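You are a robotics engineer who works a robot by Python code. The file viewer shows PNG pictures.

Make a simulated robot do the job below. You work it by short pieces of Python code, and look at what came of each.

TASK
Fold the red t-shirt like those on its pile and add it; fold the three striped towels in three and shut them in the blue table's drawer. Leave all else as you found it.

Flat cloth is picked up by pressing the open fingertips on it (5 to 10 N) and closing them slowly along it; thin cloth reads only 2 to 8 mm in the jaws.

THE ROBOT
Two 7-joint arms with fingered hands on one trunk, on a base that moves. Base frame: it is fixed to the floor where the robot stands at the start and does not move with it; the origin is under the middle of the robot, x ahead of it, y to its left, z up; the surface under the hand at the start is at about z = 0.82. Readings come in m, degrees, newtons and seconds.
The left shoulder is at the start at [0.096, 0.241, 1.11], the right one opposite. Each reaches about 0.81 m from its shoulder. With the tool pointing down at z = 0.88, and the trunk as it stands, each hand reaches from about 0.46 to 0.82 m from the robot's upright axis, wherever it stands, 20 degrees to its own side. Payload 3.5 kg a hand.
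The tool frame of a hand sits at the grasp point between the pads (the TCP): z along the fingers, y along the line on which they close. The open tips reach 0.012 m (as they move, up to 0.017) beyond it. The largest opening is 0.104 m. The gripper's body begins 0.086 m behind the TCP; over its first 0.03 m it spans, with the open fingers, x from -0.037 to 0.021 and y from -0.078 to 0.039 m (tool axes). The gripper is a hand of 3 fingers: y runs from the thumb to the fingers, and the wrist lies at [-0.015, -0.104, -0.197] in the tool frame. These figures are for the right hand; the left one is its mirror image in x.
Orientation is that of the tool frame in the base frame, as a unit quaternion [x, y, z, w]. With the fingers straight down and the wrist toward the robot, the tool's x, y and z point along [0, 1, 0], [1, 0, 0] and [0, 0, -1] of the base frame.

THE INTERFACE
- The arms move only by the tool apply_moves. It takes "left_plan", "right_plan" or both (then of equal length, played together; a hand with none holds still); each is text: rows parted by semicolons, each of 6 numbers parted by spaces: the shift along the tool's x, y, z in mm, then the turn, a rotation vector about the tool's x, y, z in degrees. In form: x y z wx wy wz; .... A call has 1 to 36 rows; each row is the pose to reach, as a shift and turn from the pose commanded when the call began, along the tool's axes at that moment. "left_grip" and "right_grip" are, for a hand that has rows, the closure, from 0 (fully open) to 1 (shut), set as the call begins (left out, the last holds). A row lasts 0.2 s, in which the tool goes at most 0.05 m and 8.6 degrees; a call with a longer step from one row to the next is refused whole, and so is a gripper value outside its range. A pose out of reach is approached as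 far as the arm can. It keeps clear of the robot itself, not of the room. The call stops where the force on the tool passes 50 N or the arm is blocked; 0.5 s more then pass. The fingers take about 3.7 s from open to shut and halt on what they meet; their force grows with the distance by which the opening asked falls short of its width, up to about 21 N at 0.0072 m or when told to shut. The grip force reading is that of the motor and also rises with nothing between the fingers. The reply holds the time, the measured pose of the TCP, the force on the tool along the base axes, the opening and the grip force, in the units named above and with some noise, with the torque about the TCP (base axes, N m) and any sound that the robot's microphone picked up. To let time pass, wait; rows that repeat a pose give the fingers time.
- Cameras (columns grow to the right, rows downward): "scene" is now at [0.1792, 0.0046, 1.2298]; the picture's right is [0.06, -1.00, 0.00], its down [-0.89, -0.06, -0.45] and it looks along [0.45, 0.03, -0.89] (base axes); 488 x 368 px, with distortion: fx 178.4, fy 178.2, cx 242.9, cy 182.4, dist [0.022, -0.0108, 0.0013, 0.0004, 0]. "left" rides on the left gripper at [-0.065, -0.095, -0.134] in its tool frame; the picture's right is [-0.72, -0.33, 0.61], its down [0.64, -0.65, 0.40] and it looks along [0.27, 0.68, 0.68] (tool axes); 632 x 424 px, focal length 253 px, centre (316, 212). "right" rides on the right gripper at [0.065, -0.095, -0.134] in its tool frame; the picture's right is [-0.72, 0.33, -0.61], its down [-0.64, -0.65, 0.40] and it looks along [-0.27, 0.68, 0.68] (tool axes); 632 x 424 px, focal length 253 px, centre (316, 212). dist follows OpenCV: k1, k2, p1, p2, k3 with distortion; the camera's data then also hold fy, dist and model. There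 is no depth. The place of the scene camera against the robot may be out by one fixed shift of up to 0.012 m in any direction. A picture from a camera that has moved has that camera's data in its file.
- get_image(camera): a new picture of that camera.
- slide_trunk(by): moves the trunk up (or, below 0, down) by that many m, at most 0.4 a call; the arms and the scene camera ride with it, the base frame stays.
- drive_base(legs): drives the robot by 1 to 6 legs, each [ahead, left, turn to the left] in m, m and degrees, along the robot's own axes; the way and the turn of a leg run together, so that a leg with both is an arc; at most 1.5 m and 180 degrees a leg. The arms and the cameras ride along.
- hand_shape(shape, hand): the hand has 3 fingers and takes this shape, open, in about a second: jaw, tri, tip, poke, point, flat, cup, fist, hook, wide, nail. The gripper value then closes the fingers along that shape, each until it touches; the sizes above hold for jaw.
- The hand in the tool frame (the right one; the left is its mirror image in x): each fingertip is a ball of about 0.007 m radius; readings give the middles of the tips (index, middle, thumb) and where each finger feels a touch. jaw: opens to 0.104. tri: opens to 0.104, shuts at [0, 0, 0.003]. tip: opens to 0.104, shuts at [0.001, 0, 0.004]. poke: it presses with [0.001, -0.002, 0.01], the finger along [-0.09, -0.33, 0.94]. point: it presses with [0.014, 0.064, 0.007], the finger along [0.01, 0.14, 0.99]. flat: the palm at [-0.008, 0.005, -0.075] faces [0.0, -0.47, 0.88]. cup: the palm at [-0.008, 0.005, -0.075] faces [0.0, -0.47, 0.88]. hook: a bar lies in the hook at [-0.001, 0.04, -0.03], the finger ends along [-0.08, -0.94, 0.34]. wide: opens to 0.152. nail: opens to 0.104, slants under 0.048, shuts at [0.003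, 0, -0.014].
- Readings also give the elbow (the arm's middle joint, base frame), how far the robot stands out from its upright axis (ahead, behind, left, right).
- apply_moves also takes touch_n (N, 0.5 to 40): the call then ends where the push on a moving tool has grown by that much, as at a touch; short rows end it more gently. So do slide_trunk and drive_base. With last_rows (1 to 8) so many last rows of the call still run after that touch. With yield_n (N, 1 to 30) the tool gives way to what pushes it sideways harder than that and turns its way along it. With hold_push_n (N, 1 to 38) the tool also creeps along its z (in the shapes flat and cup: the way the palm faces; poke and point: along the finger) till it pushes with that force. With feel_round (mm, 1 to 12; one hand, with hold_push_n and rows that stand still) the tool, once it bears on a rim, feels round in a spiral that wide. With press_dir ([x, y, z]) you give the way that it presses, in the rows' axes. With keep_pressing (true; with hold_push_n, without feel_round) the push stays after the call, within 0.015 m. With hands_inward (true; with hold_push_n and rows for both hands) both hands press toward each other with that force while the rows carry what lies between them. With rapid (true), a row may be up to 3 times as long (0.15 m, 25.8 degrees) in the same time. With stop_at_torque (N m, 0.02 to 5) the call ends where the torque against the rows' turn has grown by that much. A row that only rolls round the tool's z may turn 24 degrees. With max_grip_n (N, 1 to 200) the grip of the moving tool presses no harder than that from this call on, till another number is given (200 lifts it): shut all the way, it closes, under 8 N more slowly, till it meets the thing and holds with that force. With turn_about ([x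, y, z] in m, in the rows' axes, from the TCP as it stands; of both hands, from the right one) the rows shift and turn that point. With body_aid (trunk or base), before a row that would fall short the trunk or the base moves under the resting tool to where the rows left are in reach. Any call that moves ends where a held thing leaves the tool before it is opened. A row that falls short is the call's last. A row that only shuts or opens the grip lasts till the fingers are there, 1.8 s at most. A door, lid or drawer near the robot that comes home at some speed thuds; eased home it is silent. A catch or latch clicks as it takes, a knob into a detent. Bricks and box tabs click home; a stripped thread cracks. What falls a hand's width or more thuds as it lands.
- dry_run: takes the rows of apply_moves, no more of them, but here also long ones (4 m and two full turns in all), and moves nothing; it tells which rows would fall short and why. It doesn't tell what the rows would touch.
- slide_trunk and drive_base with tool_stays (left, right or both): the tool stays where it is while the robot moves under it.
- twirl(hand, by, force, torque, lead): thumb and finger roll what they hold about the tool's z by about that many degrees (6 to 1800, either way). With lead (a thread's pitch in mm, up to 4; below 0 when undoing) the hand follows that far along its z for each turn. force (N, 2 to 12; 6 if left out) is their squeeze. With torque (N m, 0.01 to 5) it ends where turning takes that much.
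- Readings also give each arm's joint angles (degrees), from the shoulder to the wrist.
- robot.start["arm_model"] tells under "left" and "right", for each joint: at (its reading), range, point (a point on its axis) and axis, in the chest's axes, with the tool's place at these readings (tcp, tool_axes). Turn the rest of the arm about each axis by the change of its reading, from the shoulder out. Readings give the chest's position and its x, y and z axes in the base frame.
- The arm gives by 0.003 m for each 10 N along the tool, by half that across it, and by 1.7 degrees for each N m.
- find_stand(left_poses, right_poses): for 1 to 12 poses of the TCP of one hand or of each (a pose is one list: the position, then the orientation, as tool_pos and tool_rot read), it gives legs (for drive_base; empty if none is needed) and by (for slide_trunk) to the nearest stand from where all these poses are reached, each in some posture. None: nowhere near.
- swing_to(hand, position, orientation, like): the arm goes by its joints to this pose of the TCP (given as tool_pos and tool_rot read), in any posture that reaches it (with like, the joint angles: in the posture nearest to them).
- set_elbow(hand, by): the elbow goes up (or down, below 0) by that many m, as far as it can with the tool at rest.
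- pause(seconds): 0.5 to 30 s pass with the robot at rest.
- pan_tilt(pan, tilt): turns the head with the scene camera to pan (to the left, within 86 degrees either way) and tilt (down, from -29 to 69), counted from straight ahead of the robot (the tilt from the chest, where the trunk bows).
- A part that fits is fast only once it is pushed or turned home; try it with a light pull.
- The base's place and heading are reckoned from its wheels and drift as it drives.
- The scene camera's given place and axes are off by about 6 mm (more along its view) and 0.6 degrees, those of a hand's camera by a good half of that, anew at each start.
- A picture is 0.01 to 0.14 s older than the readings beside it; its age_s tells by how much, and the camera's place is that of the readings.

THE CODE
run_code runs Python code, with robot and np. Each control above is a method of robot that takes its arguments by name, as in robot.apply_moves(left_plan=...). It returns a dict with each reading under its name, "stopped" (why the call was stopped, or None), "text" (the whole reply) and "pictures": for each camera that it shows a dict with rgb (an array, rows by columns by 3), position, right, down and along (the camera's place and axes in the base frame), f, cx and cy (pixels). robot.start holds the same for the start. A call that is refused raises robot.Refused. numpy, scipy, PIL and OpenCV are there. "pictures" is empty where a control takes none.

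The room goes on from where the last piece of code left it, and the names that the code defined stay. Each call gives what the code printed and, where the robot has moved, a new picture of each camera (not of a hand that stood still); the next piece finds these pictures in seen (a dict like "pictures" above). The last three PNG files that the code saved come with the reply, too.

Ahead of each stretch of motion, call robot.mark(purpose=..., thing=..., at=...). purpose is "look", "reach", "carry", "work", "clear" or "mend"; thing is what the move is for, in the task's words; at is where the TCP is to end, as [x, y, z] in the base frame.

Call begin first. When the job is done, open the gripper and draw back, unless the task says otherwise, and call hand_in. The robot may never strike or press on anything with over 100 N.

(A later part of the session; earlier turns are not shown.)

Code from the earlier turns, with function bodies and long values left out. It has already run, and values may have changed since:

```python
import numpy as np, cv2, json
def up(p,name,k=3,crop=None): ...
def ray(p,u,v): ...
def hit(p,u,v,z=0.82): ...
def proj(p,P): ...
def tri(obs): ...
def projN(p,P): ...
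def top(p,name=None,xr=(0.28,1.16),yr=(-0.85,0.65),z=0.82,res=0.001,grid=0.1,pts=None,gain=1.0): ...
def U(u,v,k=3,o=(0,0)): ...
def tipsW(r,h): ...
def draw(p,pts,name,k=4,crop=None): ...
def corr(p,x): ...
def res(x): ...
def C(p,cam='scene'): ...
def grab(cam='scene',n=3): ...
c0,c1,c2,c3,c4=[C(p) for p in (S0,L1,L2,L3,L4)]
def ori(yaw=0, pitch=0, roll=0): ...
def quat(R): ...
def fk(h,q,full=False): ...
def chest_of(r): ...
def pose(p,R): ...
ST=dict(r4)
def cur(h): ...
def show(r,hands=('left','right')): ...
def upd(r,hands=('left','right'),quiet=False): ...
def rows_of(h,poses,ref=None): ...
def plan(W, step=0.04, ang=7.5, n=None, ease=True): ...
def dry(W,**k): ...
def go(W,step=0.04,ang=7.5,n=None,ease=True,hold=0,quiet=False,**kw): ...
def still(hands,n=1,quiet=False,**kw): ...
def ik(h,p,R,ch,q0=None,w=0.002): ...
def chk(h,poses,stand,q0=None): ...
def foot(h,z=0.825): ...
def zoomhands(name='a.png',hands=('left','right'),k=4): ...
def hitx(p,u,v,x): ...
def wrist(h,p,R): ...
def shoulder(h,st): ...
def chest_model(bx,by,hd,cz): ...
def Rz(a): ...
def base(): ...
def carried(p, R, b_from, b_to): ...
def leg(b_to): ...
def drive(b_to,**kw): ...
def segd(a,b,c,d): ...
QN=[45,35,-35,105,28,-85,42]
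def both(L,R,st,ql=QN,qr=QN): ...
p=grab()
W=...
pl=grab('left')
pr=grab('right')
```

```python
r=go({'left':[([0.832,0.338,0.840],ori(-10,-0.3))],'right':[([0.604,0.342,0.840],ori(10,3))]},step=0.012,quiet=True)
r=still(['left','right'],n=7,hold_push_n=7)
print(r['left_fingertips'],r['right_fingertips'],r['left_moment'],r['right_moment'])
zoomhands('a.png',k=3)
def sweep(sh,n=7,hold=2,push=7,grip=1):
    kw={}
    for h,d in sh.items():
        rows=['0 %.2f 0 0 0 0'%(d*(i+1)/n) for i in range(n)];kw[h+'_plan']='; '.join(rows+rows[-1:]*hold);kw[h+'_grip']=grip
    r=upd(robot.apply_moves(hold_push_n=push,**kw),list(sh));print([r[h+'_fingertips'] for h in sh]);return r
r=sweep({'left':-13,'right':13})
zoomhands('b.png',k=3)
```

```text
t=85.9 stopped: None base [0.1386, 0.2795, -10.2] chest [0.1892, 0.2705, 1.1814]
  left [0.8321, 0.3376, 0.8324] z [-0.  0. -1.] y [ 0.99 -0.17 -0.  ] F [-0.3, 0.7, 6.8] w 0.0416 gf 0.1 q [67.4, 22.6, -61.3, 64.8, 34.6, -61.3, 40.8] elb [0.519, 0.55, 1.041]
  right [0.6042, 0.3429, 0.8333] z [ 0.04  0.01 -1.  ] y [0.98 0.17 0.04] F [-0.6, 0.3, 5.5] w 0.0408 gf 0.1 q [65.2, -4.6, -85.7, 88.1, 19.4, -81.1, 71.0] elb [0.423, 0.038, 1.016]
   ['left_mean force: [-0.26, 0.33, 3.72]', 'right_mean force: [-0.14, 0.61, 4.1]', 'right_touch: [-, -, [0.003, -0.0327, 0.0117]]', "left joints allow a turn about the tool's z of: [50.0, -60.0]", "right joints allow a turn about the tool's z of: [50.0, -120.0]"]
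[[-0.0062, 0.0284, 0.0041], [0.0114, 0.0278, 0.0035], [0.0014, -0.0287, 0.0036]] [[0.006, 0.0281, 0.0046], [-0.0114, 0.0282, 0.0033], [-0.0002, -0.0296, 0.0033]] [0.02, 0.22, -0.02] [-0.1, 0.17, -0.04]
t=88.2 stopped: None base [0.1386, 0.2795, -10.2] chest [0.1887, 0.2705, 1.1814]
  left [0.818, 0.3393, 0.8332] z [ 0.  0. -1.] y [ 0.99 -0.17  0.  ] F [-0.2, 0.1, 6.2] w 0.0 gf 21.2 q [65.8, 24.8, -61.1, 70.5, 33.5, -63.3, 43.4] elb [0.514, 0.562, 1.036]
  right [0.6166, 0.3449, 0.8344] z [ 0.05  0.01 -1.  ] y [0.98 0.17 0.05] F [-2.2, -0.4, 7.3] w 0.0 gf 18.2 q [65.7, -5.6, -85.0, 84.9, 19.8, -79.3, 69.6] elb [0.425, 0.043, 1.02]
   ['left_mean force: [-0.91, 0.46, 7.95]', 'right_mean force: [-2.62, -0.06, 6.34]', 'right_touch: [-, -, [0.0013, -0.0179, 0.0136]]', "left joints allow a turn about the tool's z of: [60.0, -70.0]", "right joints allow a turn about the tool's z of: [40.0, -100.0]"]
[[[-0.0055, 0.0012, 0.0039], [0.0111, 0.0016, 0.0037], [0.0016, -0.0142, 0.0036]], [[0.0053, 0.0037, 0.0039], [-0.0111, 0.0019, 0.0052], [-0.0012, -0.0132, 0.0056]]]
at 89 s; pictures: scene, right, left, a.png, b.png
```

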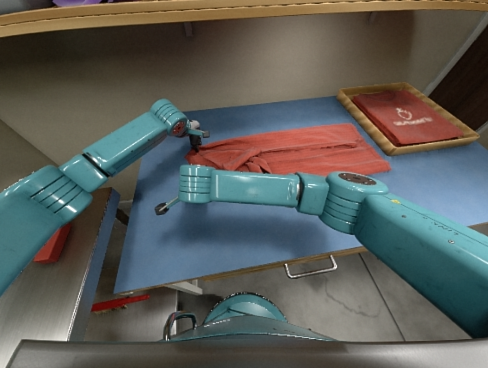

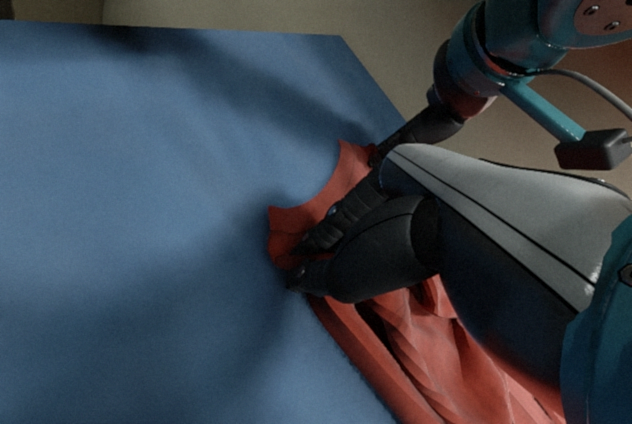

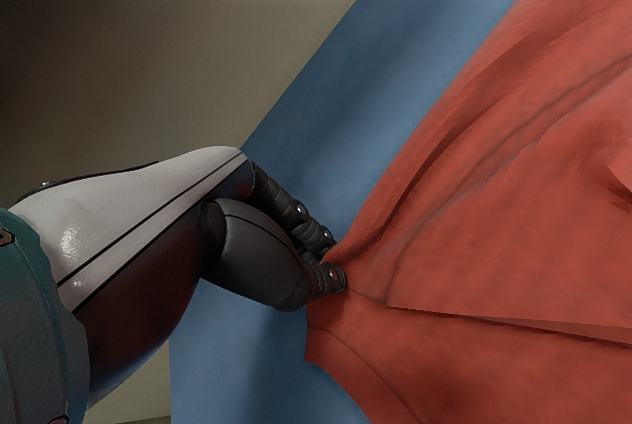

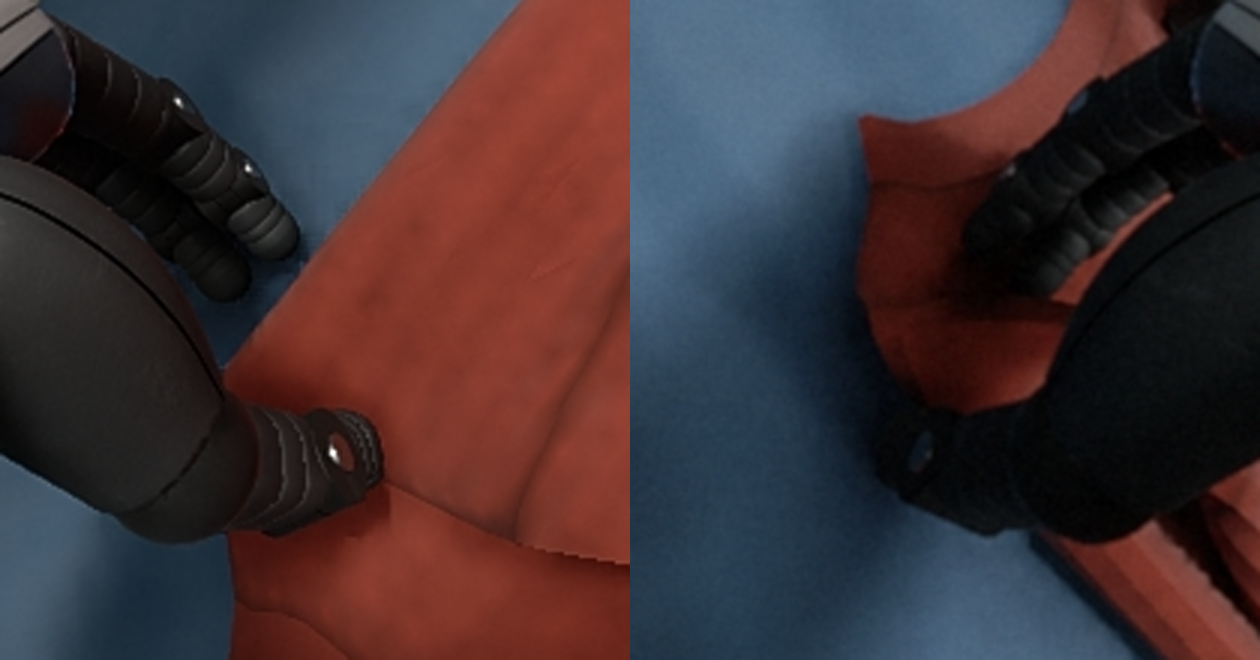

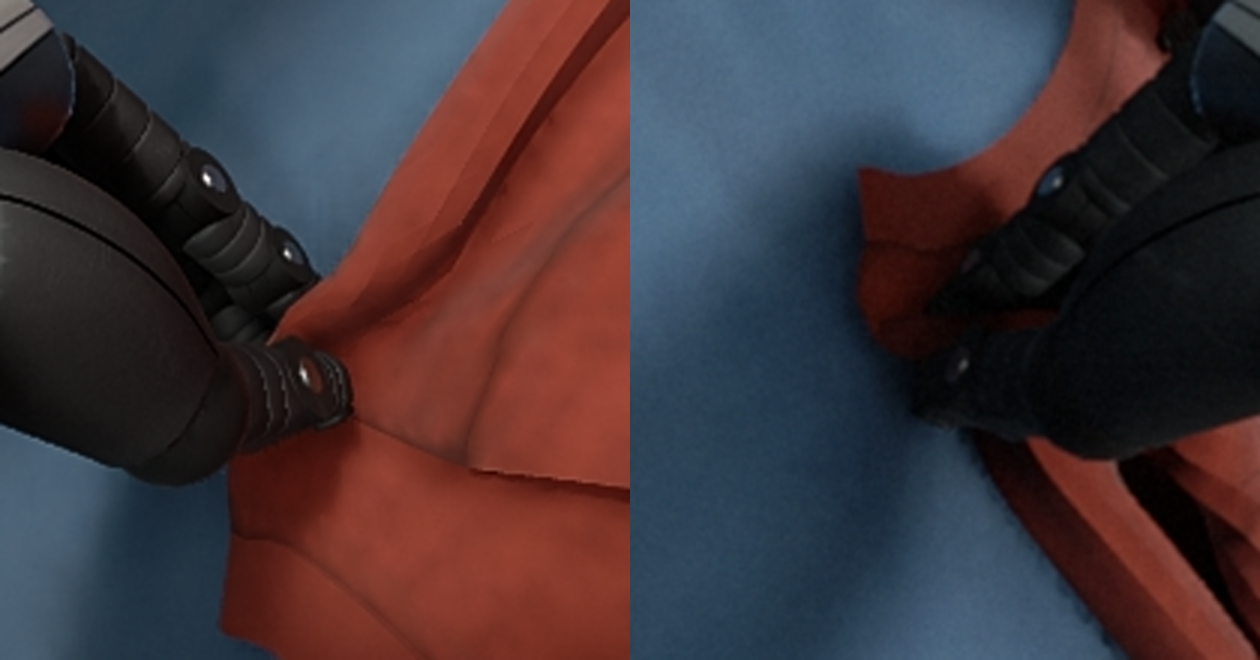

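```python
robot.mark(purpose='work',thing='red t-shirt: fold the collar end onto the hem',at=[0.82,-0.257,0.85])
W={'left':[([0.82,0.335,0.875],ori(-10,2)),([0.822,0.28,0.955],ori(-12,8)),([0.822,0.19,1.0],ori(-14,12))],
   'right':[([0.613,0.338,0.875],ori(10,3)),([0.611,0.28,0.955],ori(12,6,5)),([0.611,0.19,1.0],ori(14,8,12))]}
d=dry(W,step=0.028)
if 'every row is in reach' in d['text']:
    r=go(W,step=0.028)
    zoomhands('b.png',k=3);p=grab();up(p,'a.png',k=4,crop=(60,0,430,260))
```

```text
10 rows; every row is in reach
left fingertips at the last pose, as now bent (base frame): [[0.825, 0.183, 0.991], [0.829, 0.199, 0.991], [0.811, 0.194, 0.989]]
right fingertips at the last pose, as now bent (base frame): [[0.611, 0.195, 0.994], [0.615, 0.178, 0.989], [0.6, 0.186, 0.99]]
t=91.2 stopped: None base [0.1386, 0.2796, -10.2] chest [0.1903, 0.2705, 1.1809]
  left [0.8236, 0.1902, 0.9948] z [ 0.2  -0.05 -0.98] y [ 0.95 -0.23  0.21] F [-1.4, 0.4, -0.1] w 0.0 gf 20.8 q [80.4, 7.6, -60.4, 69.1, 26.1, -73.9, 48.7] elb [0.542, 0.467, 1.097]
  right [0.611, 0.1894, 0.9956] z [ 0.08  0.24 -0.97] y [0.96 0.24 0.14] F [1.1, 1.5, 0.4] w 0.0 gf 20.7 q [76.6, 30.7, -67.6, 120.2, 45.7, -75.0, 61.9] elb [0.397, -0.144, 1.086]
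   ["left joints allow a turn about the tool's z of: [70.0, -60.0]", "right joints allow a turn about the tool's z of: [80.0, -160.0]"]
at 92 s; pictures: scene, right, left, b.png, a.png
```

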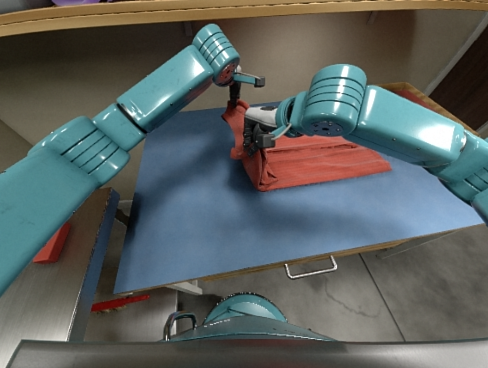

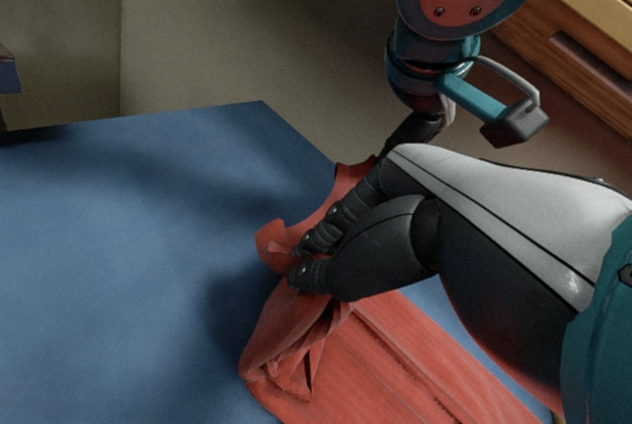

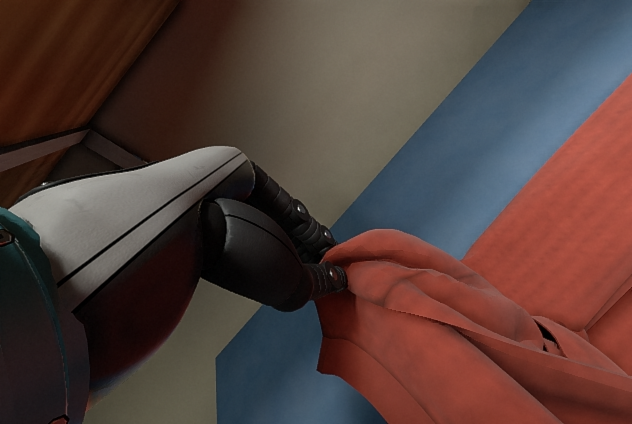

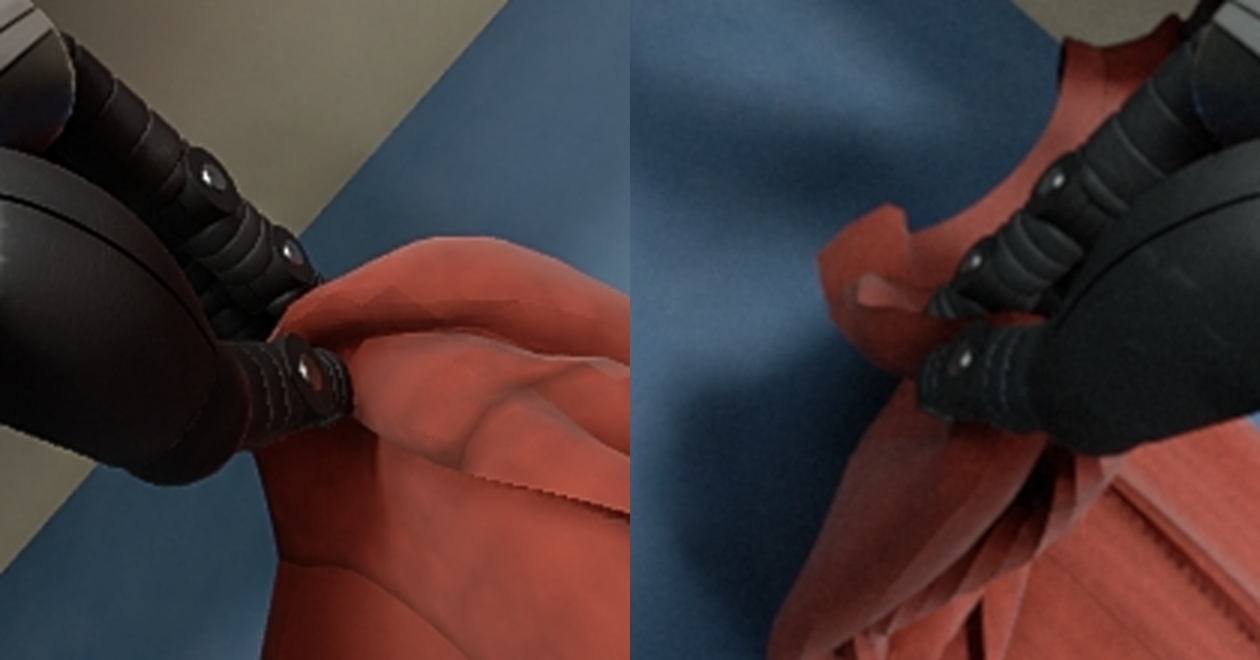

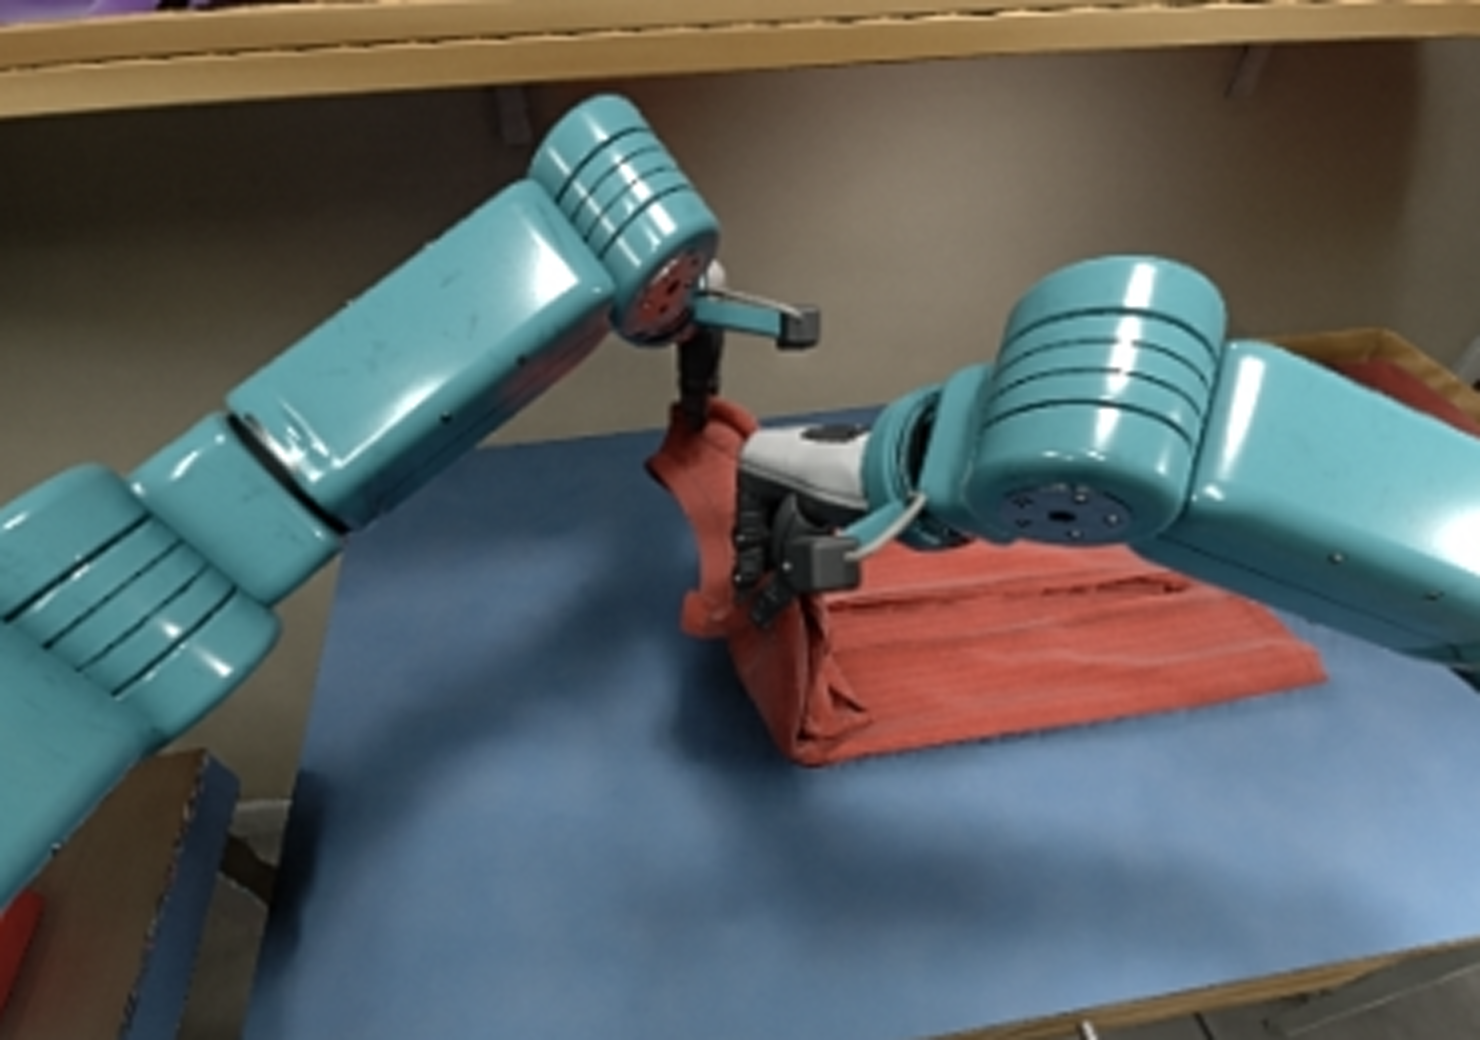

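```python
r=drive([0.14,-0.07,-10.2])
p=grab();up(p,'a.png',k=4,crop=(60,0,430,260));top(p,'b.png',z=0.828,xr=(0.45,1.1),yr=(-0.7,0.3))
for st in [(0.16,-0.33,-10,1.18),(0.17,-0.36,-10,1.18),(0.17,-0.36,0,1.18)]:
    q=both(([0.824,-0.16,0.995],ori(-14,12)),([0.611,-0.16,0.995],ori(14,8,12)),st,ST['left_joint angles'],ST['right_joint angles'])
    q=both(([0.824,-0.257,0.865],ori(-5,0,45)),([0.611,-0.257,0.865],ori(5,0,65)),st,*q)
    q=both(([0.834,-0.257,0.84],ori(-5,0,0)),([0.605,-0.257,0.84],ori(5,0,0)),st,*q)
```

```text
t=94.3 stopped: None base [0.1447, -0.0637, -9.9] chest [0.1948, -0.072, 1.181]
  left [0.829, -0.1472, 0.9948] z [ 0.2  -0.05 -0.98] y [ 0.95 -0.22  0.21] F [-1.0, -0.2, 0.2] w 0.0 gf 20.9 q [80.3, 7.7, -60.4, 69.2, 26.1, -73.8, 48.8] elb [0.545, 0.127, 1.097]
  right [0.617, -0.1501, 0.9956] z [ 0.08  0.24 -0.97] y [0.96 0.25 0.14] F [1.1, 0.7, -0.3] w 0.0 gf 20.8 q [76.7, 30.5, -67.6, 120.0, 45.7, -75.0, 61.8] elb [0.405, -0.485, 1.086]
(0.16, -0.33, -10, 1.18) L 0.0 [ 65  49 -45 101  43 -70  36] [0.5  0.07 1.08] R 0.0 [ 82 -16 -78  89  32 -83  77] [ 0.48 -0.52  1.1 ] gap 0.127
(0.16, -0.33, -10, 1.18) L 0.0 [ 74   6 -78  57   9 -93  40] [ 0.55 -0.15  1.06] R 0.0 [ 44  17 -69  96  35 -23  78] [ 0.36 -0.67  0.94] gap 0.126
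(0.16, -0.33, -10, 1.18) L 0.0 [ 63  26 -56  75  29 -69  47] [ 0.53 -0.04  1.03] R 0.0 [ 67  -8 -87  89  22 -88  78] [ 0.45 -0.56  1.02] gap 0.128
(0.17, -0.36, -10, 1.18) L 0.1 [ 65  56 -46 103  47 -67  35] [0.49 0.07 1.09] R 0.1 [ 89 -21 -85  84  38 -79  84] [ 0.49 -0.52  1.14] gap 0.126
(0.17, -0.36, -10, 1.18) L 0.0 [ 73  13 -79  68  11 -96  42] [ 0.56 -0.14  1.05] R 0.0 [ 44  14 -72  95  25 -24  88] [ 0.37 -0.69  0.94] gap 0.126
(0.17, -0.36, -10, 1.18) L 0.0 [ 62  32 -58  81  31 -69  48] [ 0.53 -0.04  1.03] R 0.0 [ 67 -13 -88  85  22 -89  79] [ 0.46 -0.56  1.03] gap 0.129
(0.17, -0.36, 0, 1.18) L 0.0 [ 72  38 -53  92  46 -66  30] [0.48 0.05 1.08] R 0.0 [ 81 -11 -77  94  29 -90  83] [ 0.52 -0.51  1.1 ] gap 0.123
(0.17, -0.36, 0, 1.18) L 0.0 [ 77  -5 -84  47  12 -85  39] [ 0.52 -0.18  1.07] R 0.0 [ 34  22 -61 105  18 -28  90] [ 0.38 -0.69  0.92] gap 0.125
(0.17, -0.36, 0, 1.18) L 0.0 [ 68  15 -62  65  32 -64  42] [ 0.51 -0.06  1.04] R 0.0 [ 59  -3 -79  95  13 -98  77] [ 0.48 -0.56  0.99] gap 0.123
at 95 s; pictures: scene, right, left, a.png, b.png
```

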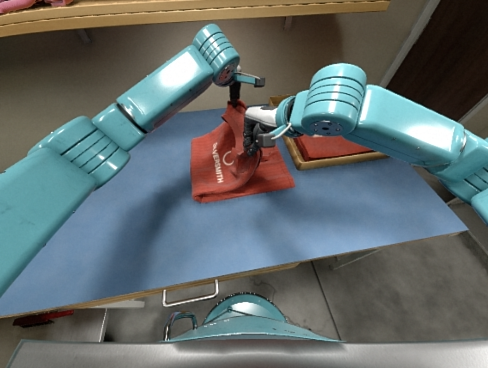

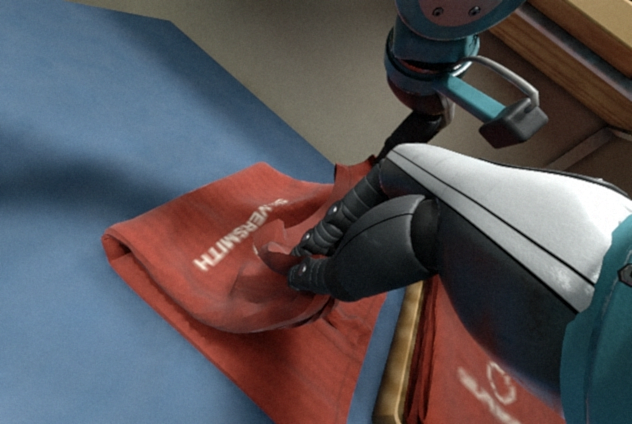

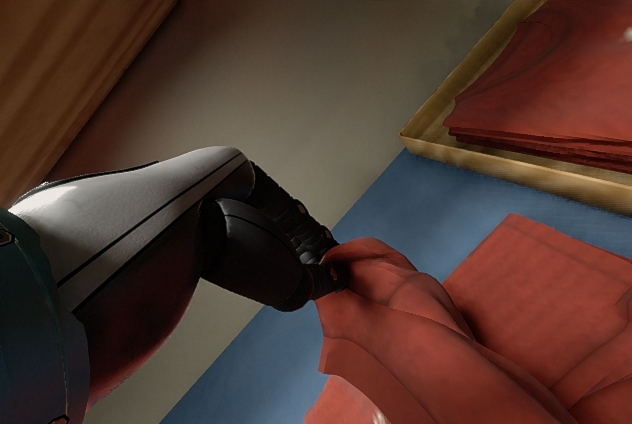

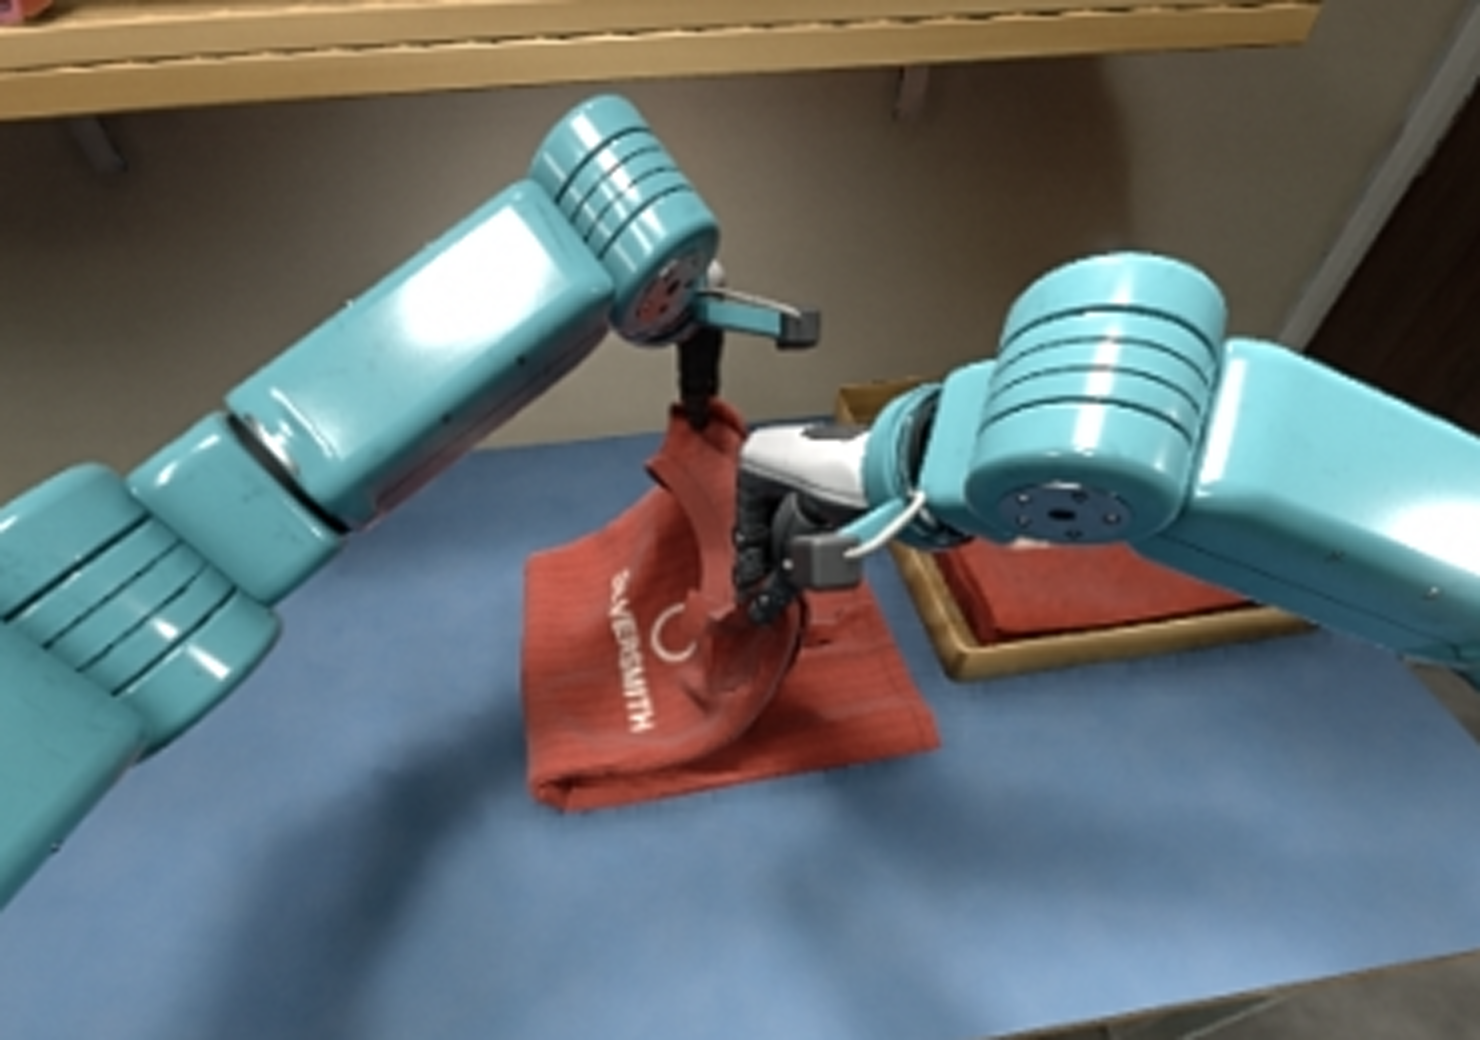

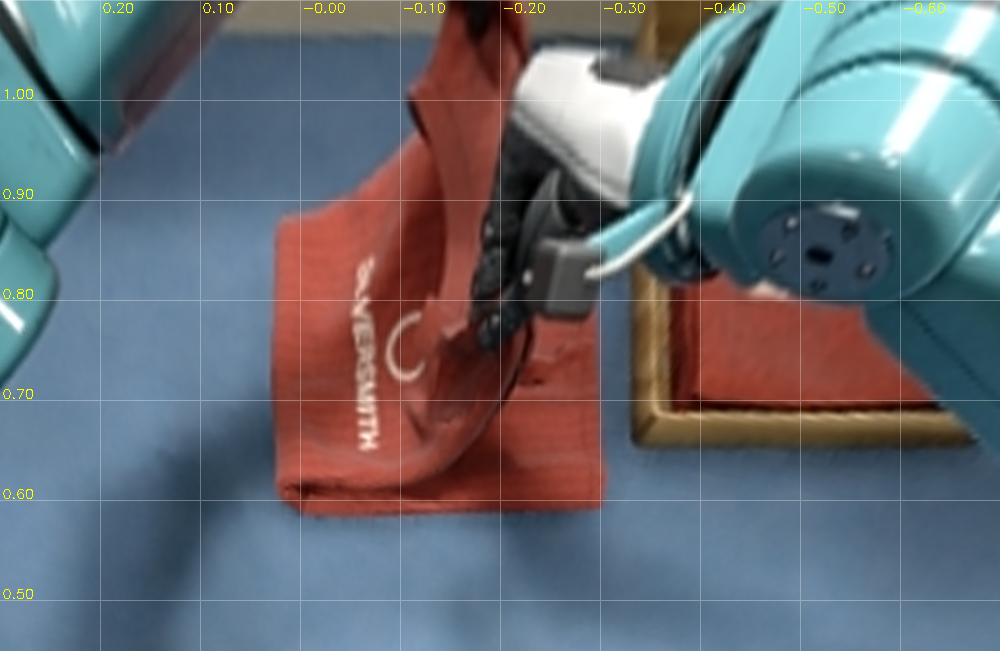

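```python
r=drive([0.16,-0.34,-10],tool_stays='both')
W={'left':[([0.826,-0.215,0.945],ori(-10,8,25)),([0.826,-0.255,0.875],ori(-5,2,48))],
   'right':[([0.612,-0.215,0.945],ori(10,4,40)),([0.610,-0.255,0.875],ori(5,0,65))]}
d=dry(W,step=0.02)
for h in W:
    p_,R_=W[h][-1];print(h,'cam',np.array(p_)+R_@[-0.065 if h=='left' else 0.065,-0.095,-0.134],'wrist',wrist(h,p_,R_))
```

```text
t=101.0 stopped: None base [0.1597, -0.3369, -9.8] chest [0.2112, -0.3439, 1.1808]
  left [0.8287, -0.1406, 0.9945] z [ 0.2  -0.05 -0.98] y [ 0.95 -0.22  0.21] F [-1.0, -0.4, 0.4] w 0.0 gf 20.7 q [66.7, 52.2, -47.7, 98.6, 46.3, -66.5, 34.5] elb [0.488, 0.081, 1.088]
  right [0.6171, -0.1442, 0.9956] z [ 0.08  0.24 -0.97] y [0.96 0.25 0.14] F [2.2, 0.6, 0.4] w 0.0 gf 21.0 q [81.4, -20.0, -77.5, 82.8, 31.2, -81.0, 75.0] elb [0.472, -0.501, 1.103]
10 rows; every row is in reach
left fingertips at the last pose, as now bent (base frame): [[0.828, -0.257, 0.867], [0.829, -0.246, 0.879], [0.812, -0.252, 0.873]]
right fingertips at the last pose, as now bent (base frame): [[0.61, -0.25, 0.878], [0.61, -0.257, 0.862], [0.599, -0.253, 0.873]]
left cam [ 0.7175 -0.3891  0.913 ] wrist [ 0.7056 -0.3814  1.0142]
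right cam [ 0.5236 -0.3569  0.9905] wrist [ 0.5225 -0.4482  0.9447]
at 101 s; pictures: scene, right, left
```

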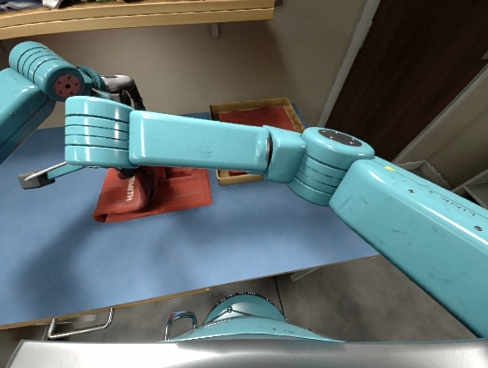

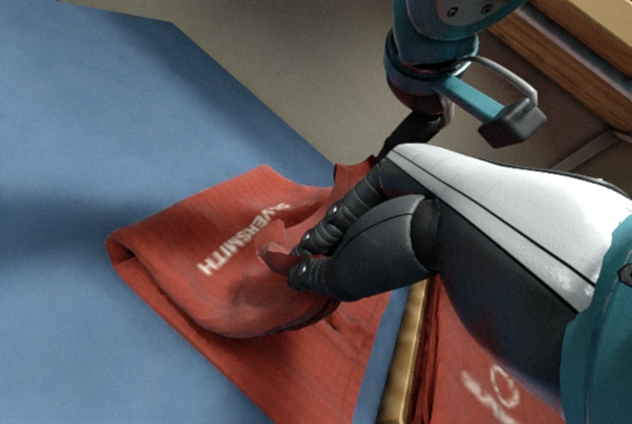

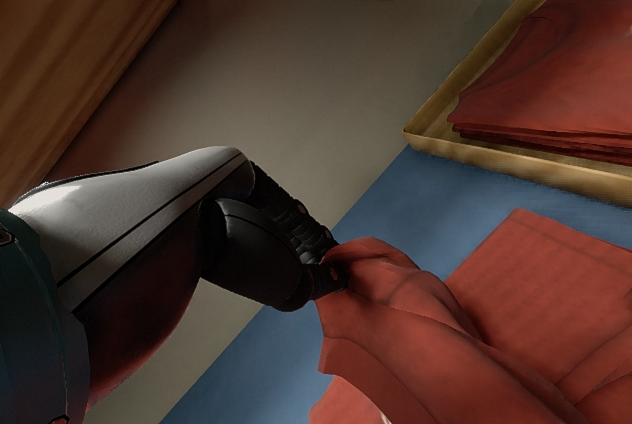

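```python
W={'left':[([0.828,-0.21,0.945],ori(-10,8,25)),([0.828,-0.25,0.875],ori(-5,2,48))],
   'right':[([0.614,-0.21,0.945],ori(10,4,38)),([0.612,-0.25,0.875],ori(5,0,60))]}
r=go(W,step=0.02)
zoomhands('c.png',k=3);p=grab();up(p,'a.png',k=5,crop=(60,70,350,260));top(p,'b.png',z=0.835,xr=(0.45,1.1),yr=(-0.7,0.3))
```

```text
t=103.6 stopped: None base [0.1597, -0.337, -9.8] chest [0.2115, -0.3442, 1.1802]
  left [0.8276, -0.2501, 0.8752] z [ 0.09  0.74 -0.67] y [ 1.   -0.09  0.04] F [-1.4, 0.4, -1.0] w 0.0 gf 21.4 q [73.8, 6.5, -78.3, 57.9, 6.1, -94.4, 39.7] elb [0.546, -0.151, 1.056]
  right [0.6119, -0.251, 0.8751] z [-0.07  0.86 -0.5 ] y [1.   0.08 0.  ] F [0.9, 2.0, 1.3] w 0.0 gf 20.7 q [52.6, 17.4, -77.5, 98.2, 23.7, -27.9, 95.7] elb [0.387, -0.682, 0.969]
   ["left joints allow a turn about the tool's z of: [70.0, -30.0]", "right joints allow a turn about the tool's z of: [50.0, -110.0]"]
at 104 s; pictures: scene, right, left, c.png, a.png, b.png
```

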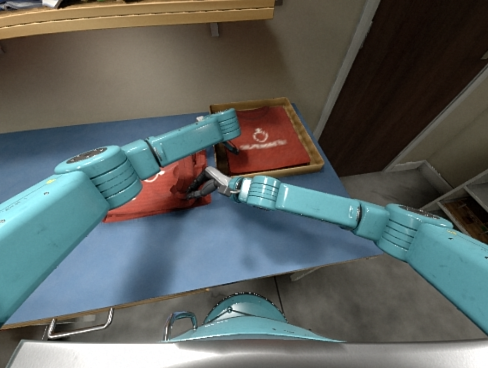

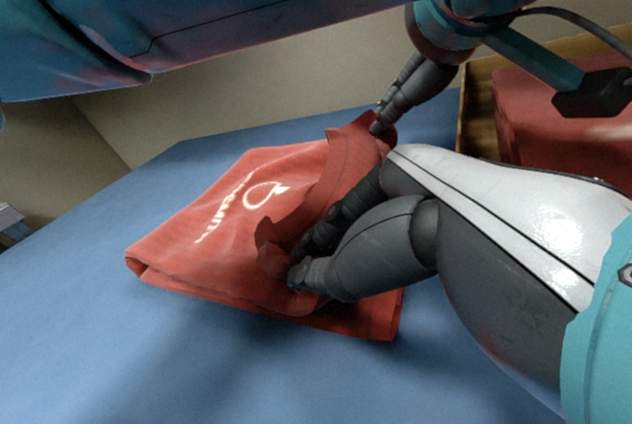

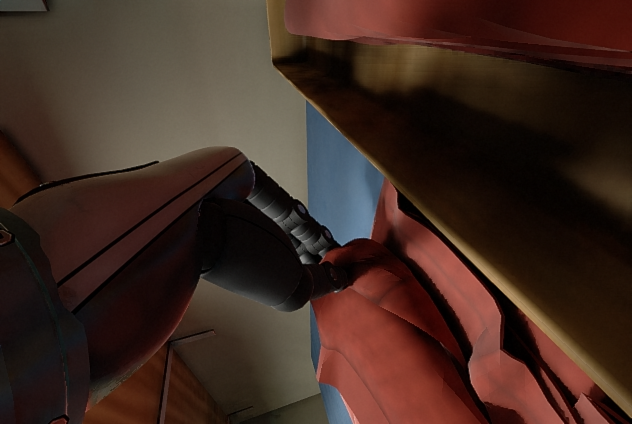

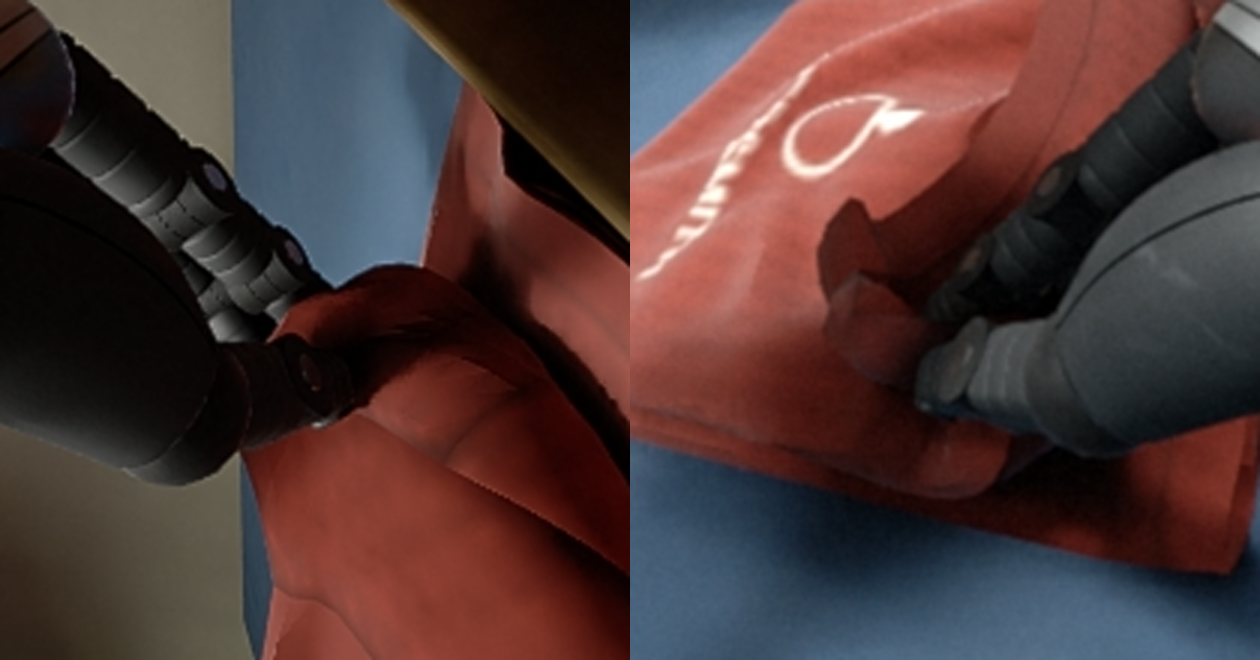

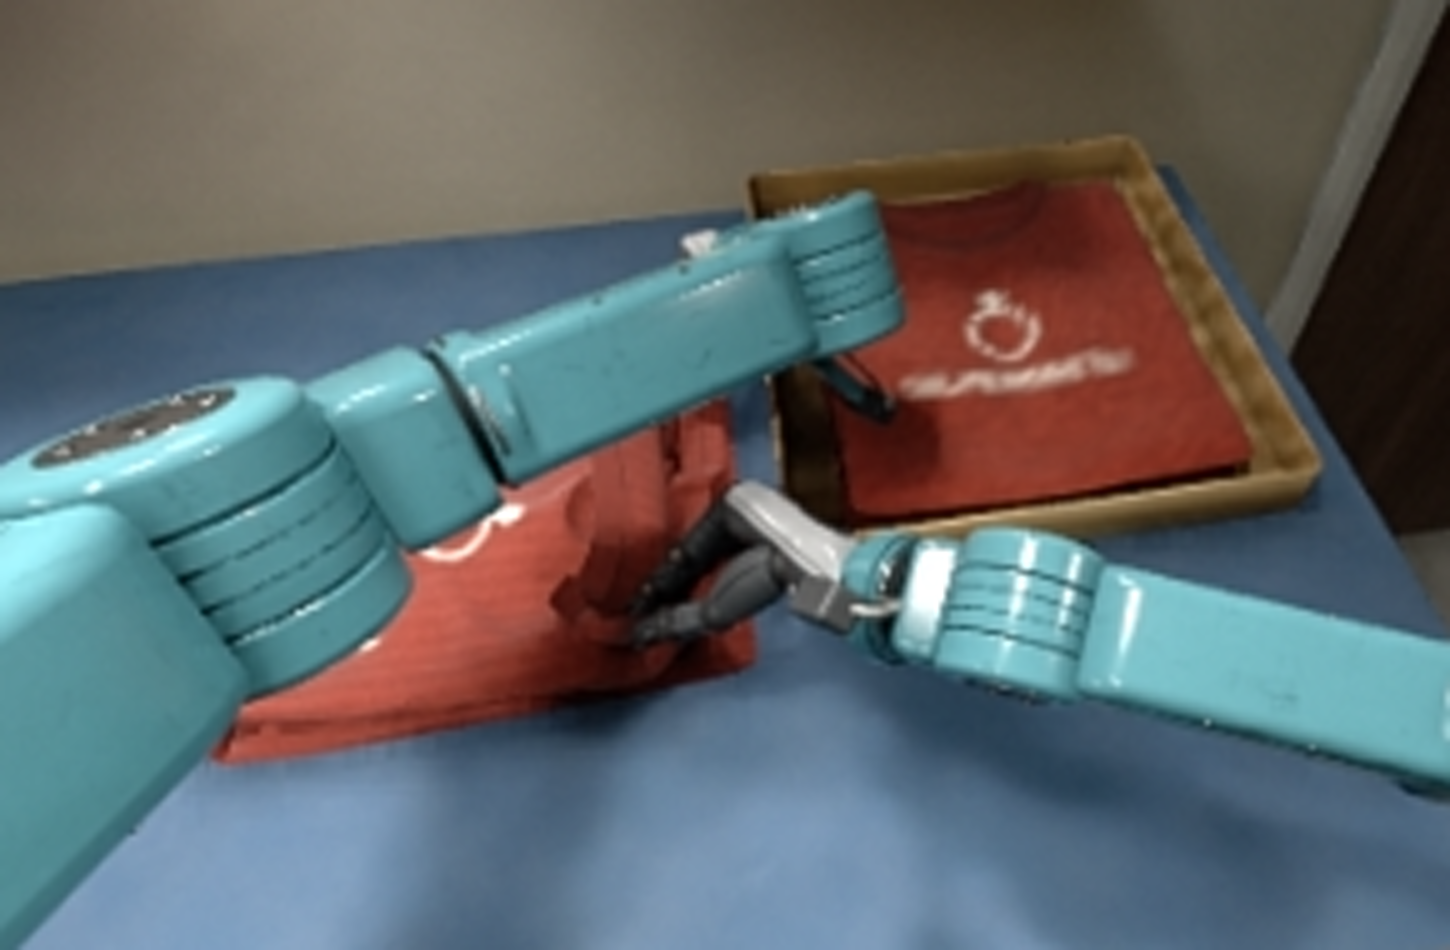

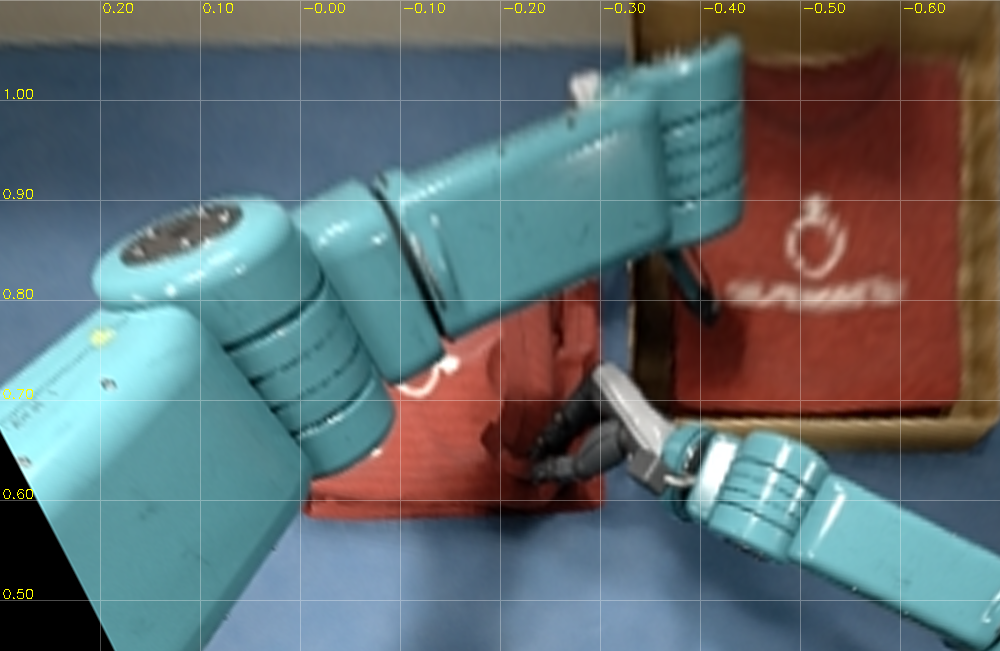

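```python
W={'left':[([0.830,-0.281,0.852],ori(-5,2,42))],'right':[([0.610,-0.281,0.852],ori(-6,0,52))]}
d=dry(W,step=0.012)
r=go(W,step=0.012)
pr=grab('right');up(pr,'c.png',k=3,crop=(100,80,480,380))
robot.mark(purpose='clear',thing='red t-shirt',at=[0.835,-0.27,0.92])
r=still(['left','right'],n=5,left_grip=0.6,right_grip=0.6)
pr=grab('right');up(pr,'a.png',k=3,crop=(100,80,480,380))
```

```text
5 rows; every row is in reach
left fingertips at the last pose, as now bent (base frame): [[0.832, -0.284, 0.844], [0.833, -0.272, 0.855], [0.818, -0.278, 0.849]]
right fingertips at the last pose, as now bent (base frame): [[0.61, -0.275, 0.854], [0.61, -0.285, 0.839], [0.599, -0.277, 0.848]]
t=105.6 stopped: None base [0.1597, -0.337, -9.8] chest [0.2114, -0.344, 1.1802]
  left [0.83, -0.2802, 0.852] z [ 0.08  0.66 -0.74] y [ 1.   -0.09  0.03] F [-1.1, 1.7, 0.1] w 0.0 gf 21.0 q [72.6, 1.9, -75.8, 50.8, 6.9, -88.4, 42.5] elb [0.5401, -0.174, 1.051]
  right [0.6107, -0.2802, 0.8521] z [ 0.08  0.78 -0.62] y [ 0.99 -0.1   0.  ] F [0.5, 2.9, 0.6] w 0.0 gf 20.5 q [44.2, 17.4, -72.1, 105.1, 8.4, -45.3, 100.6] elb [0.357, -0.678, 0.942]
   ["left joints allow a turn about the tool's z of: [70.0, -20.0]", "right joints allow a turn about the tool's z of: [50.0, -130.0]"]
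t=109.2 stopped: None base [0.1597, -0.337, -9.8] chest [0.2115, -0.3441, 1.1802]
  left [0.83, -0.2806, 0.8518] z [ 0.08  0.66 -0.74] y [ 1.   -0.09  0.04] F [-1.0, 0.3, -0.8] w 0.0421 gf 0.0 q [72.6, 2.0, -75.8, 50.9, 6.9, -88.4, 42.5] elb [0.5401, -0.174, 1.051]
  right [0.6109, -0.2802, 0.8524] z [ 0.08  0.78 -0.62] y [ 0.99 -0.1   0.  ] F [0.3, 2.1, 1.2] w 0.0418 gf 0.1 q [44.3, 17.4, -72.1, 105.1, 8.5, -45.3, 100.5] elb [0.357, -0.678, 0.942]
   ['left_mean force: [-1.08, 0.69, -0.61]', 'right_mean force: [-0.01, 2.49, 1.01]', 'right_touch: [-, [-0.0188, 0.0495, -0.0445], -]', "left joints allow a turn about the tool's z of: [70.0, -20.0]", "right joints allow a turn about the tool's z of: [50.0, -130.0]"]
at 110 s; pictures: scene, right, left, c.png, a.png
```

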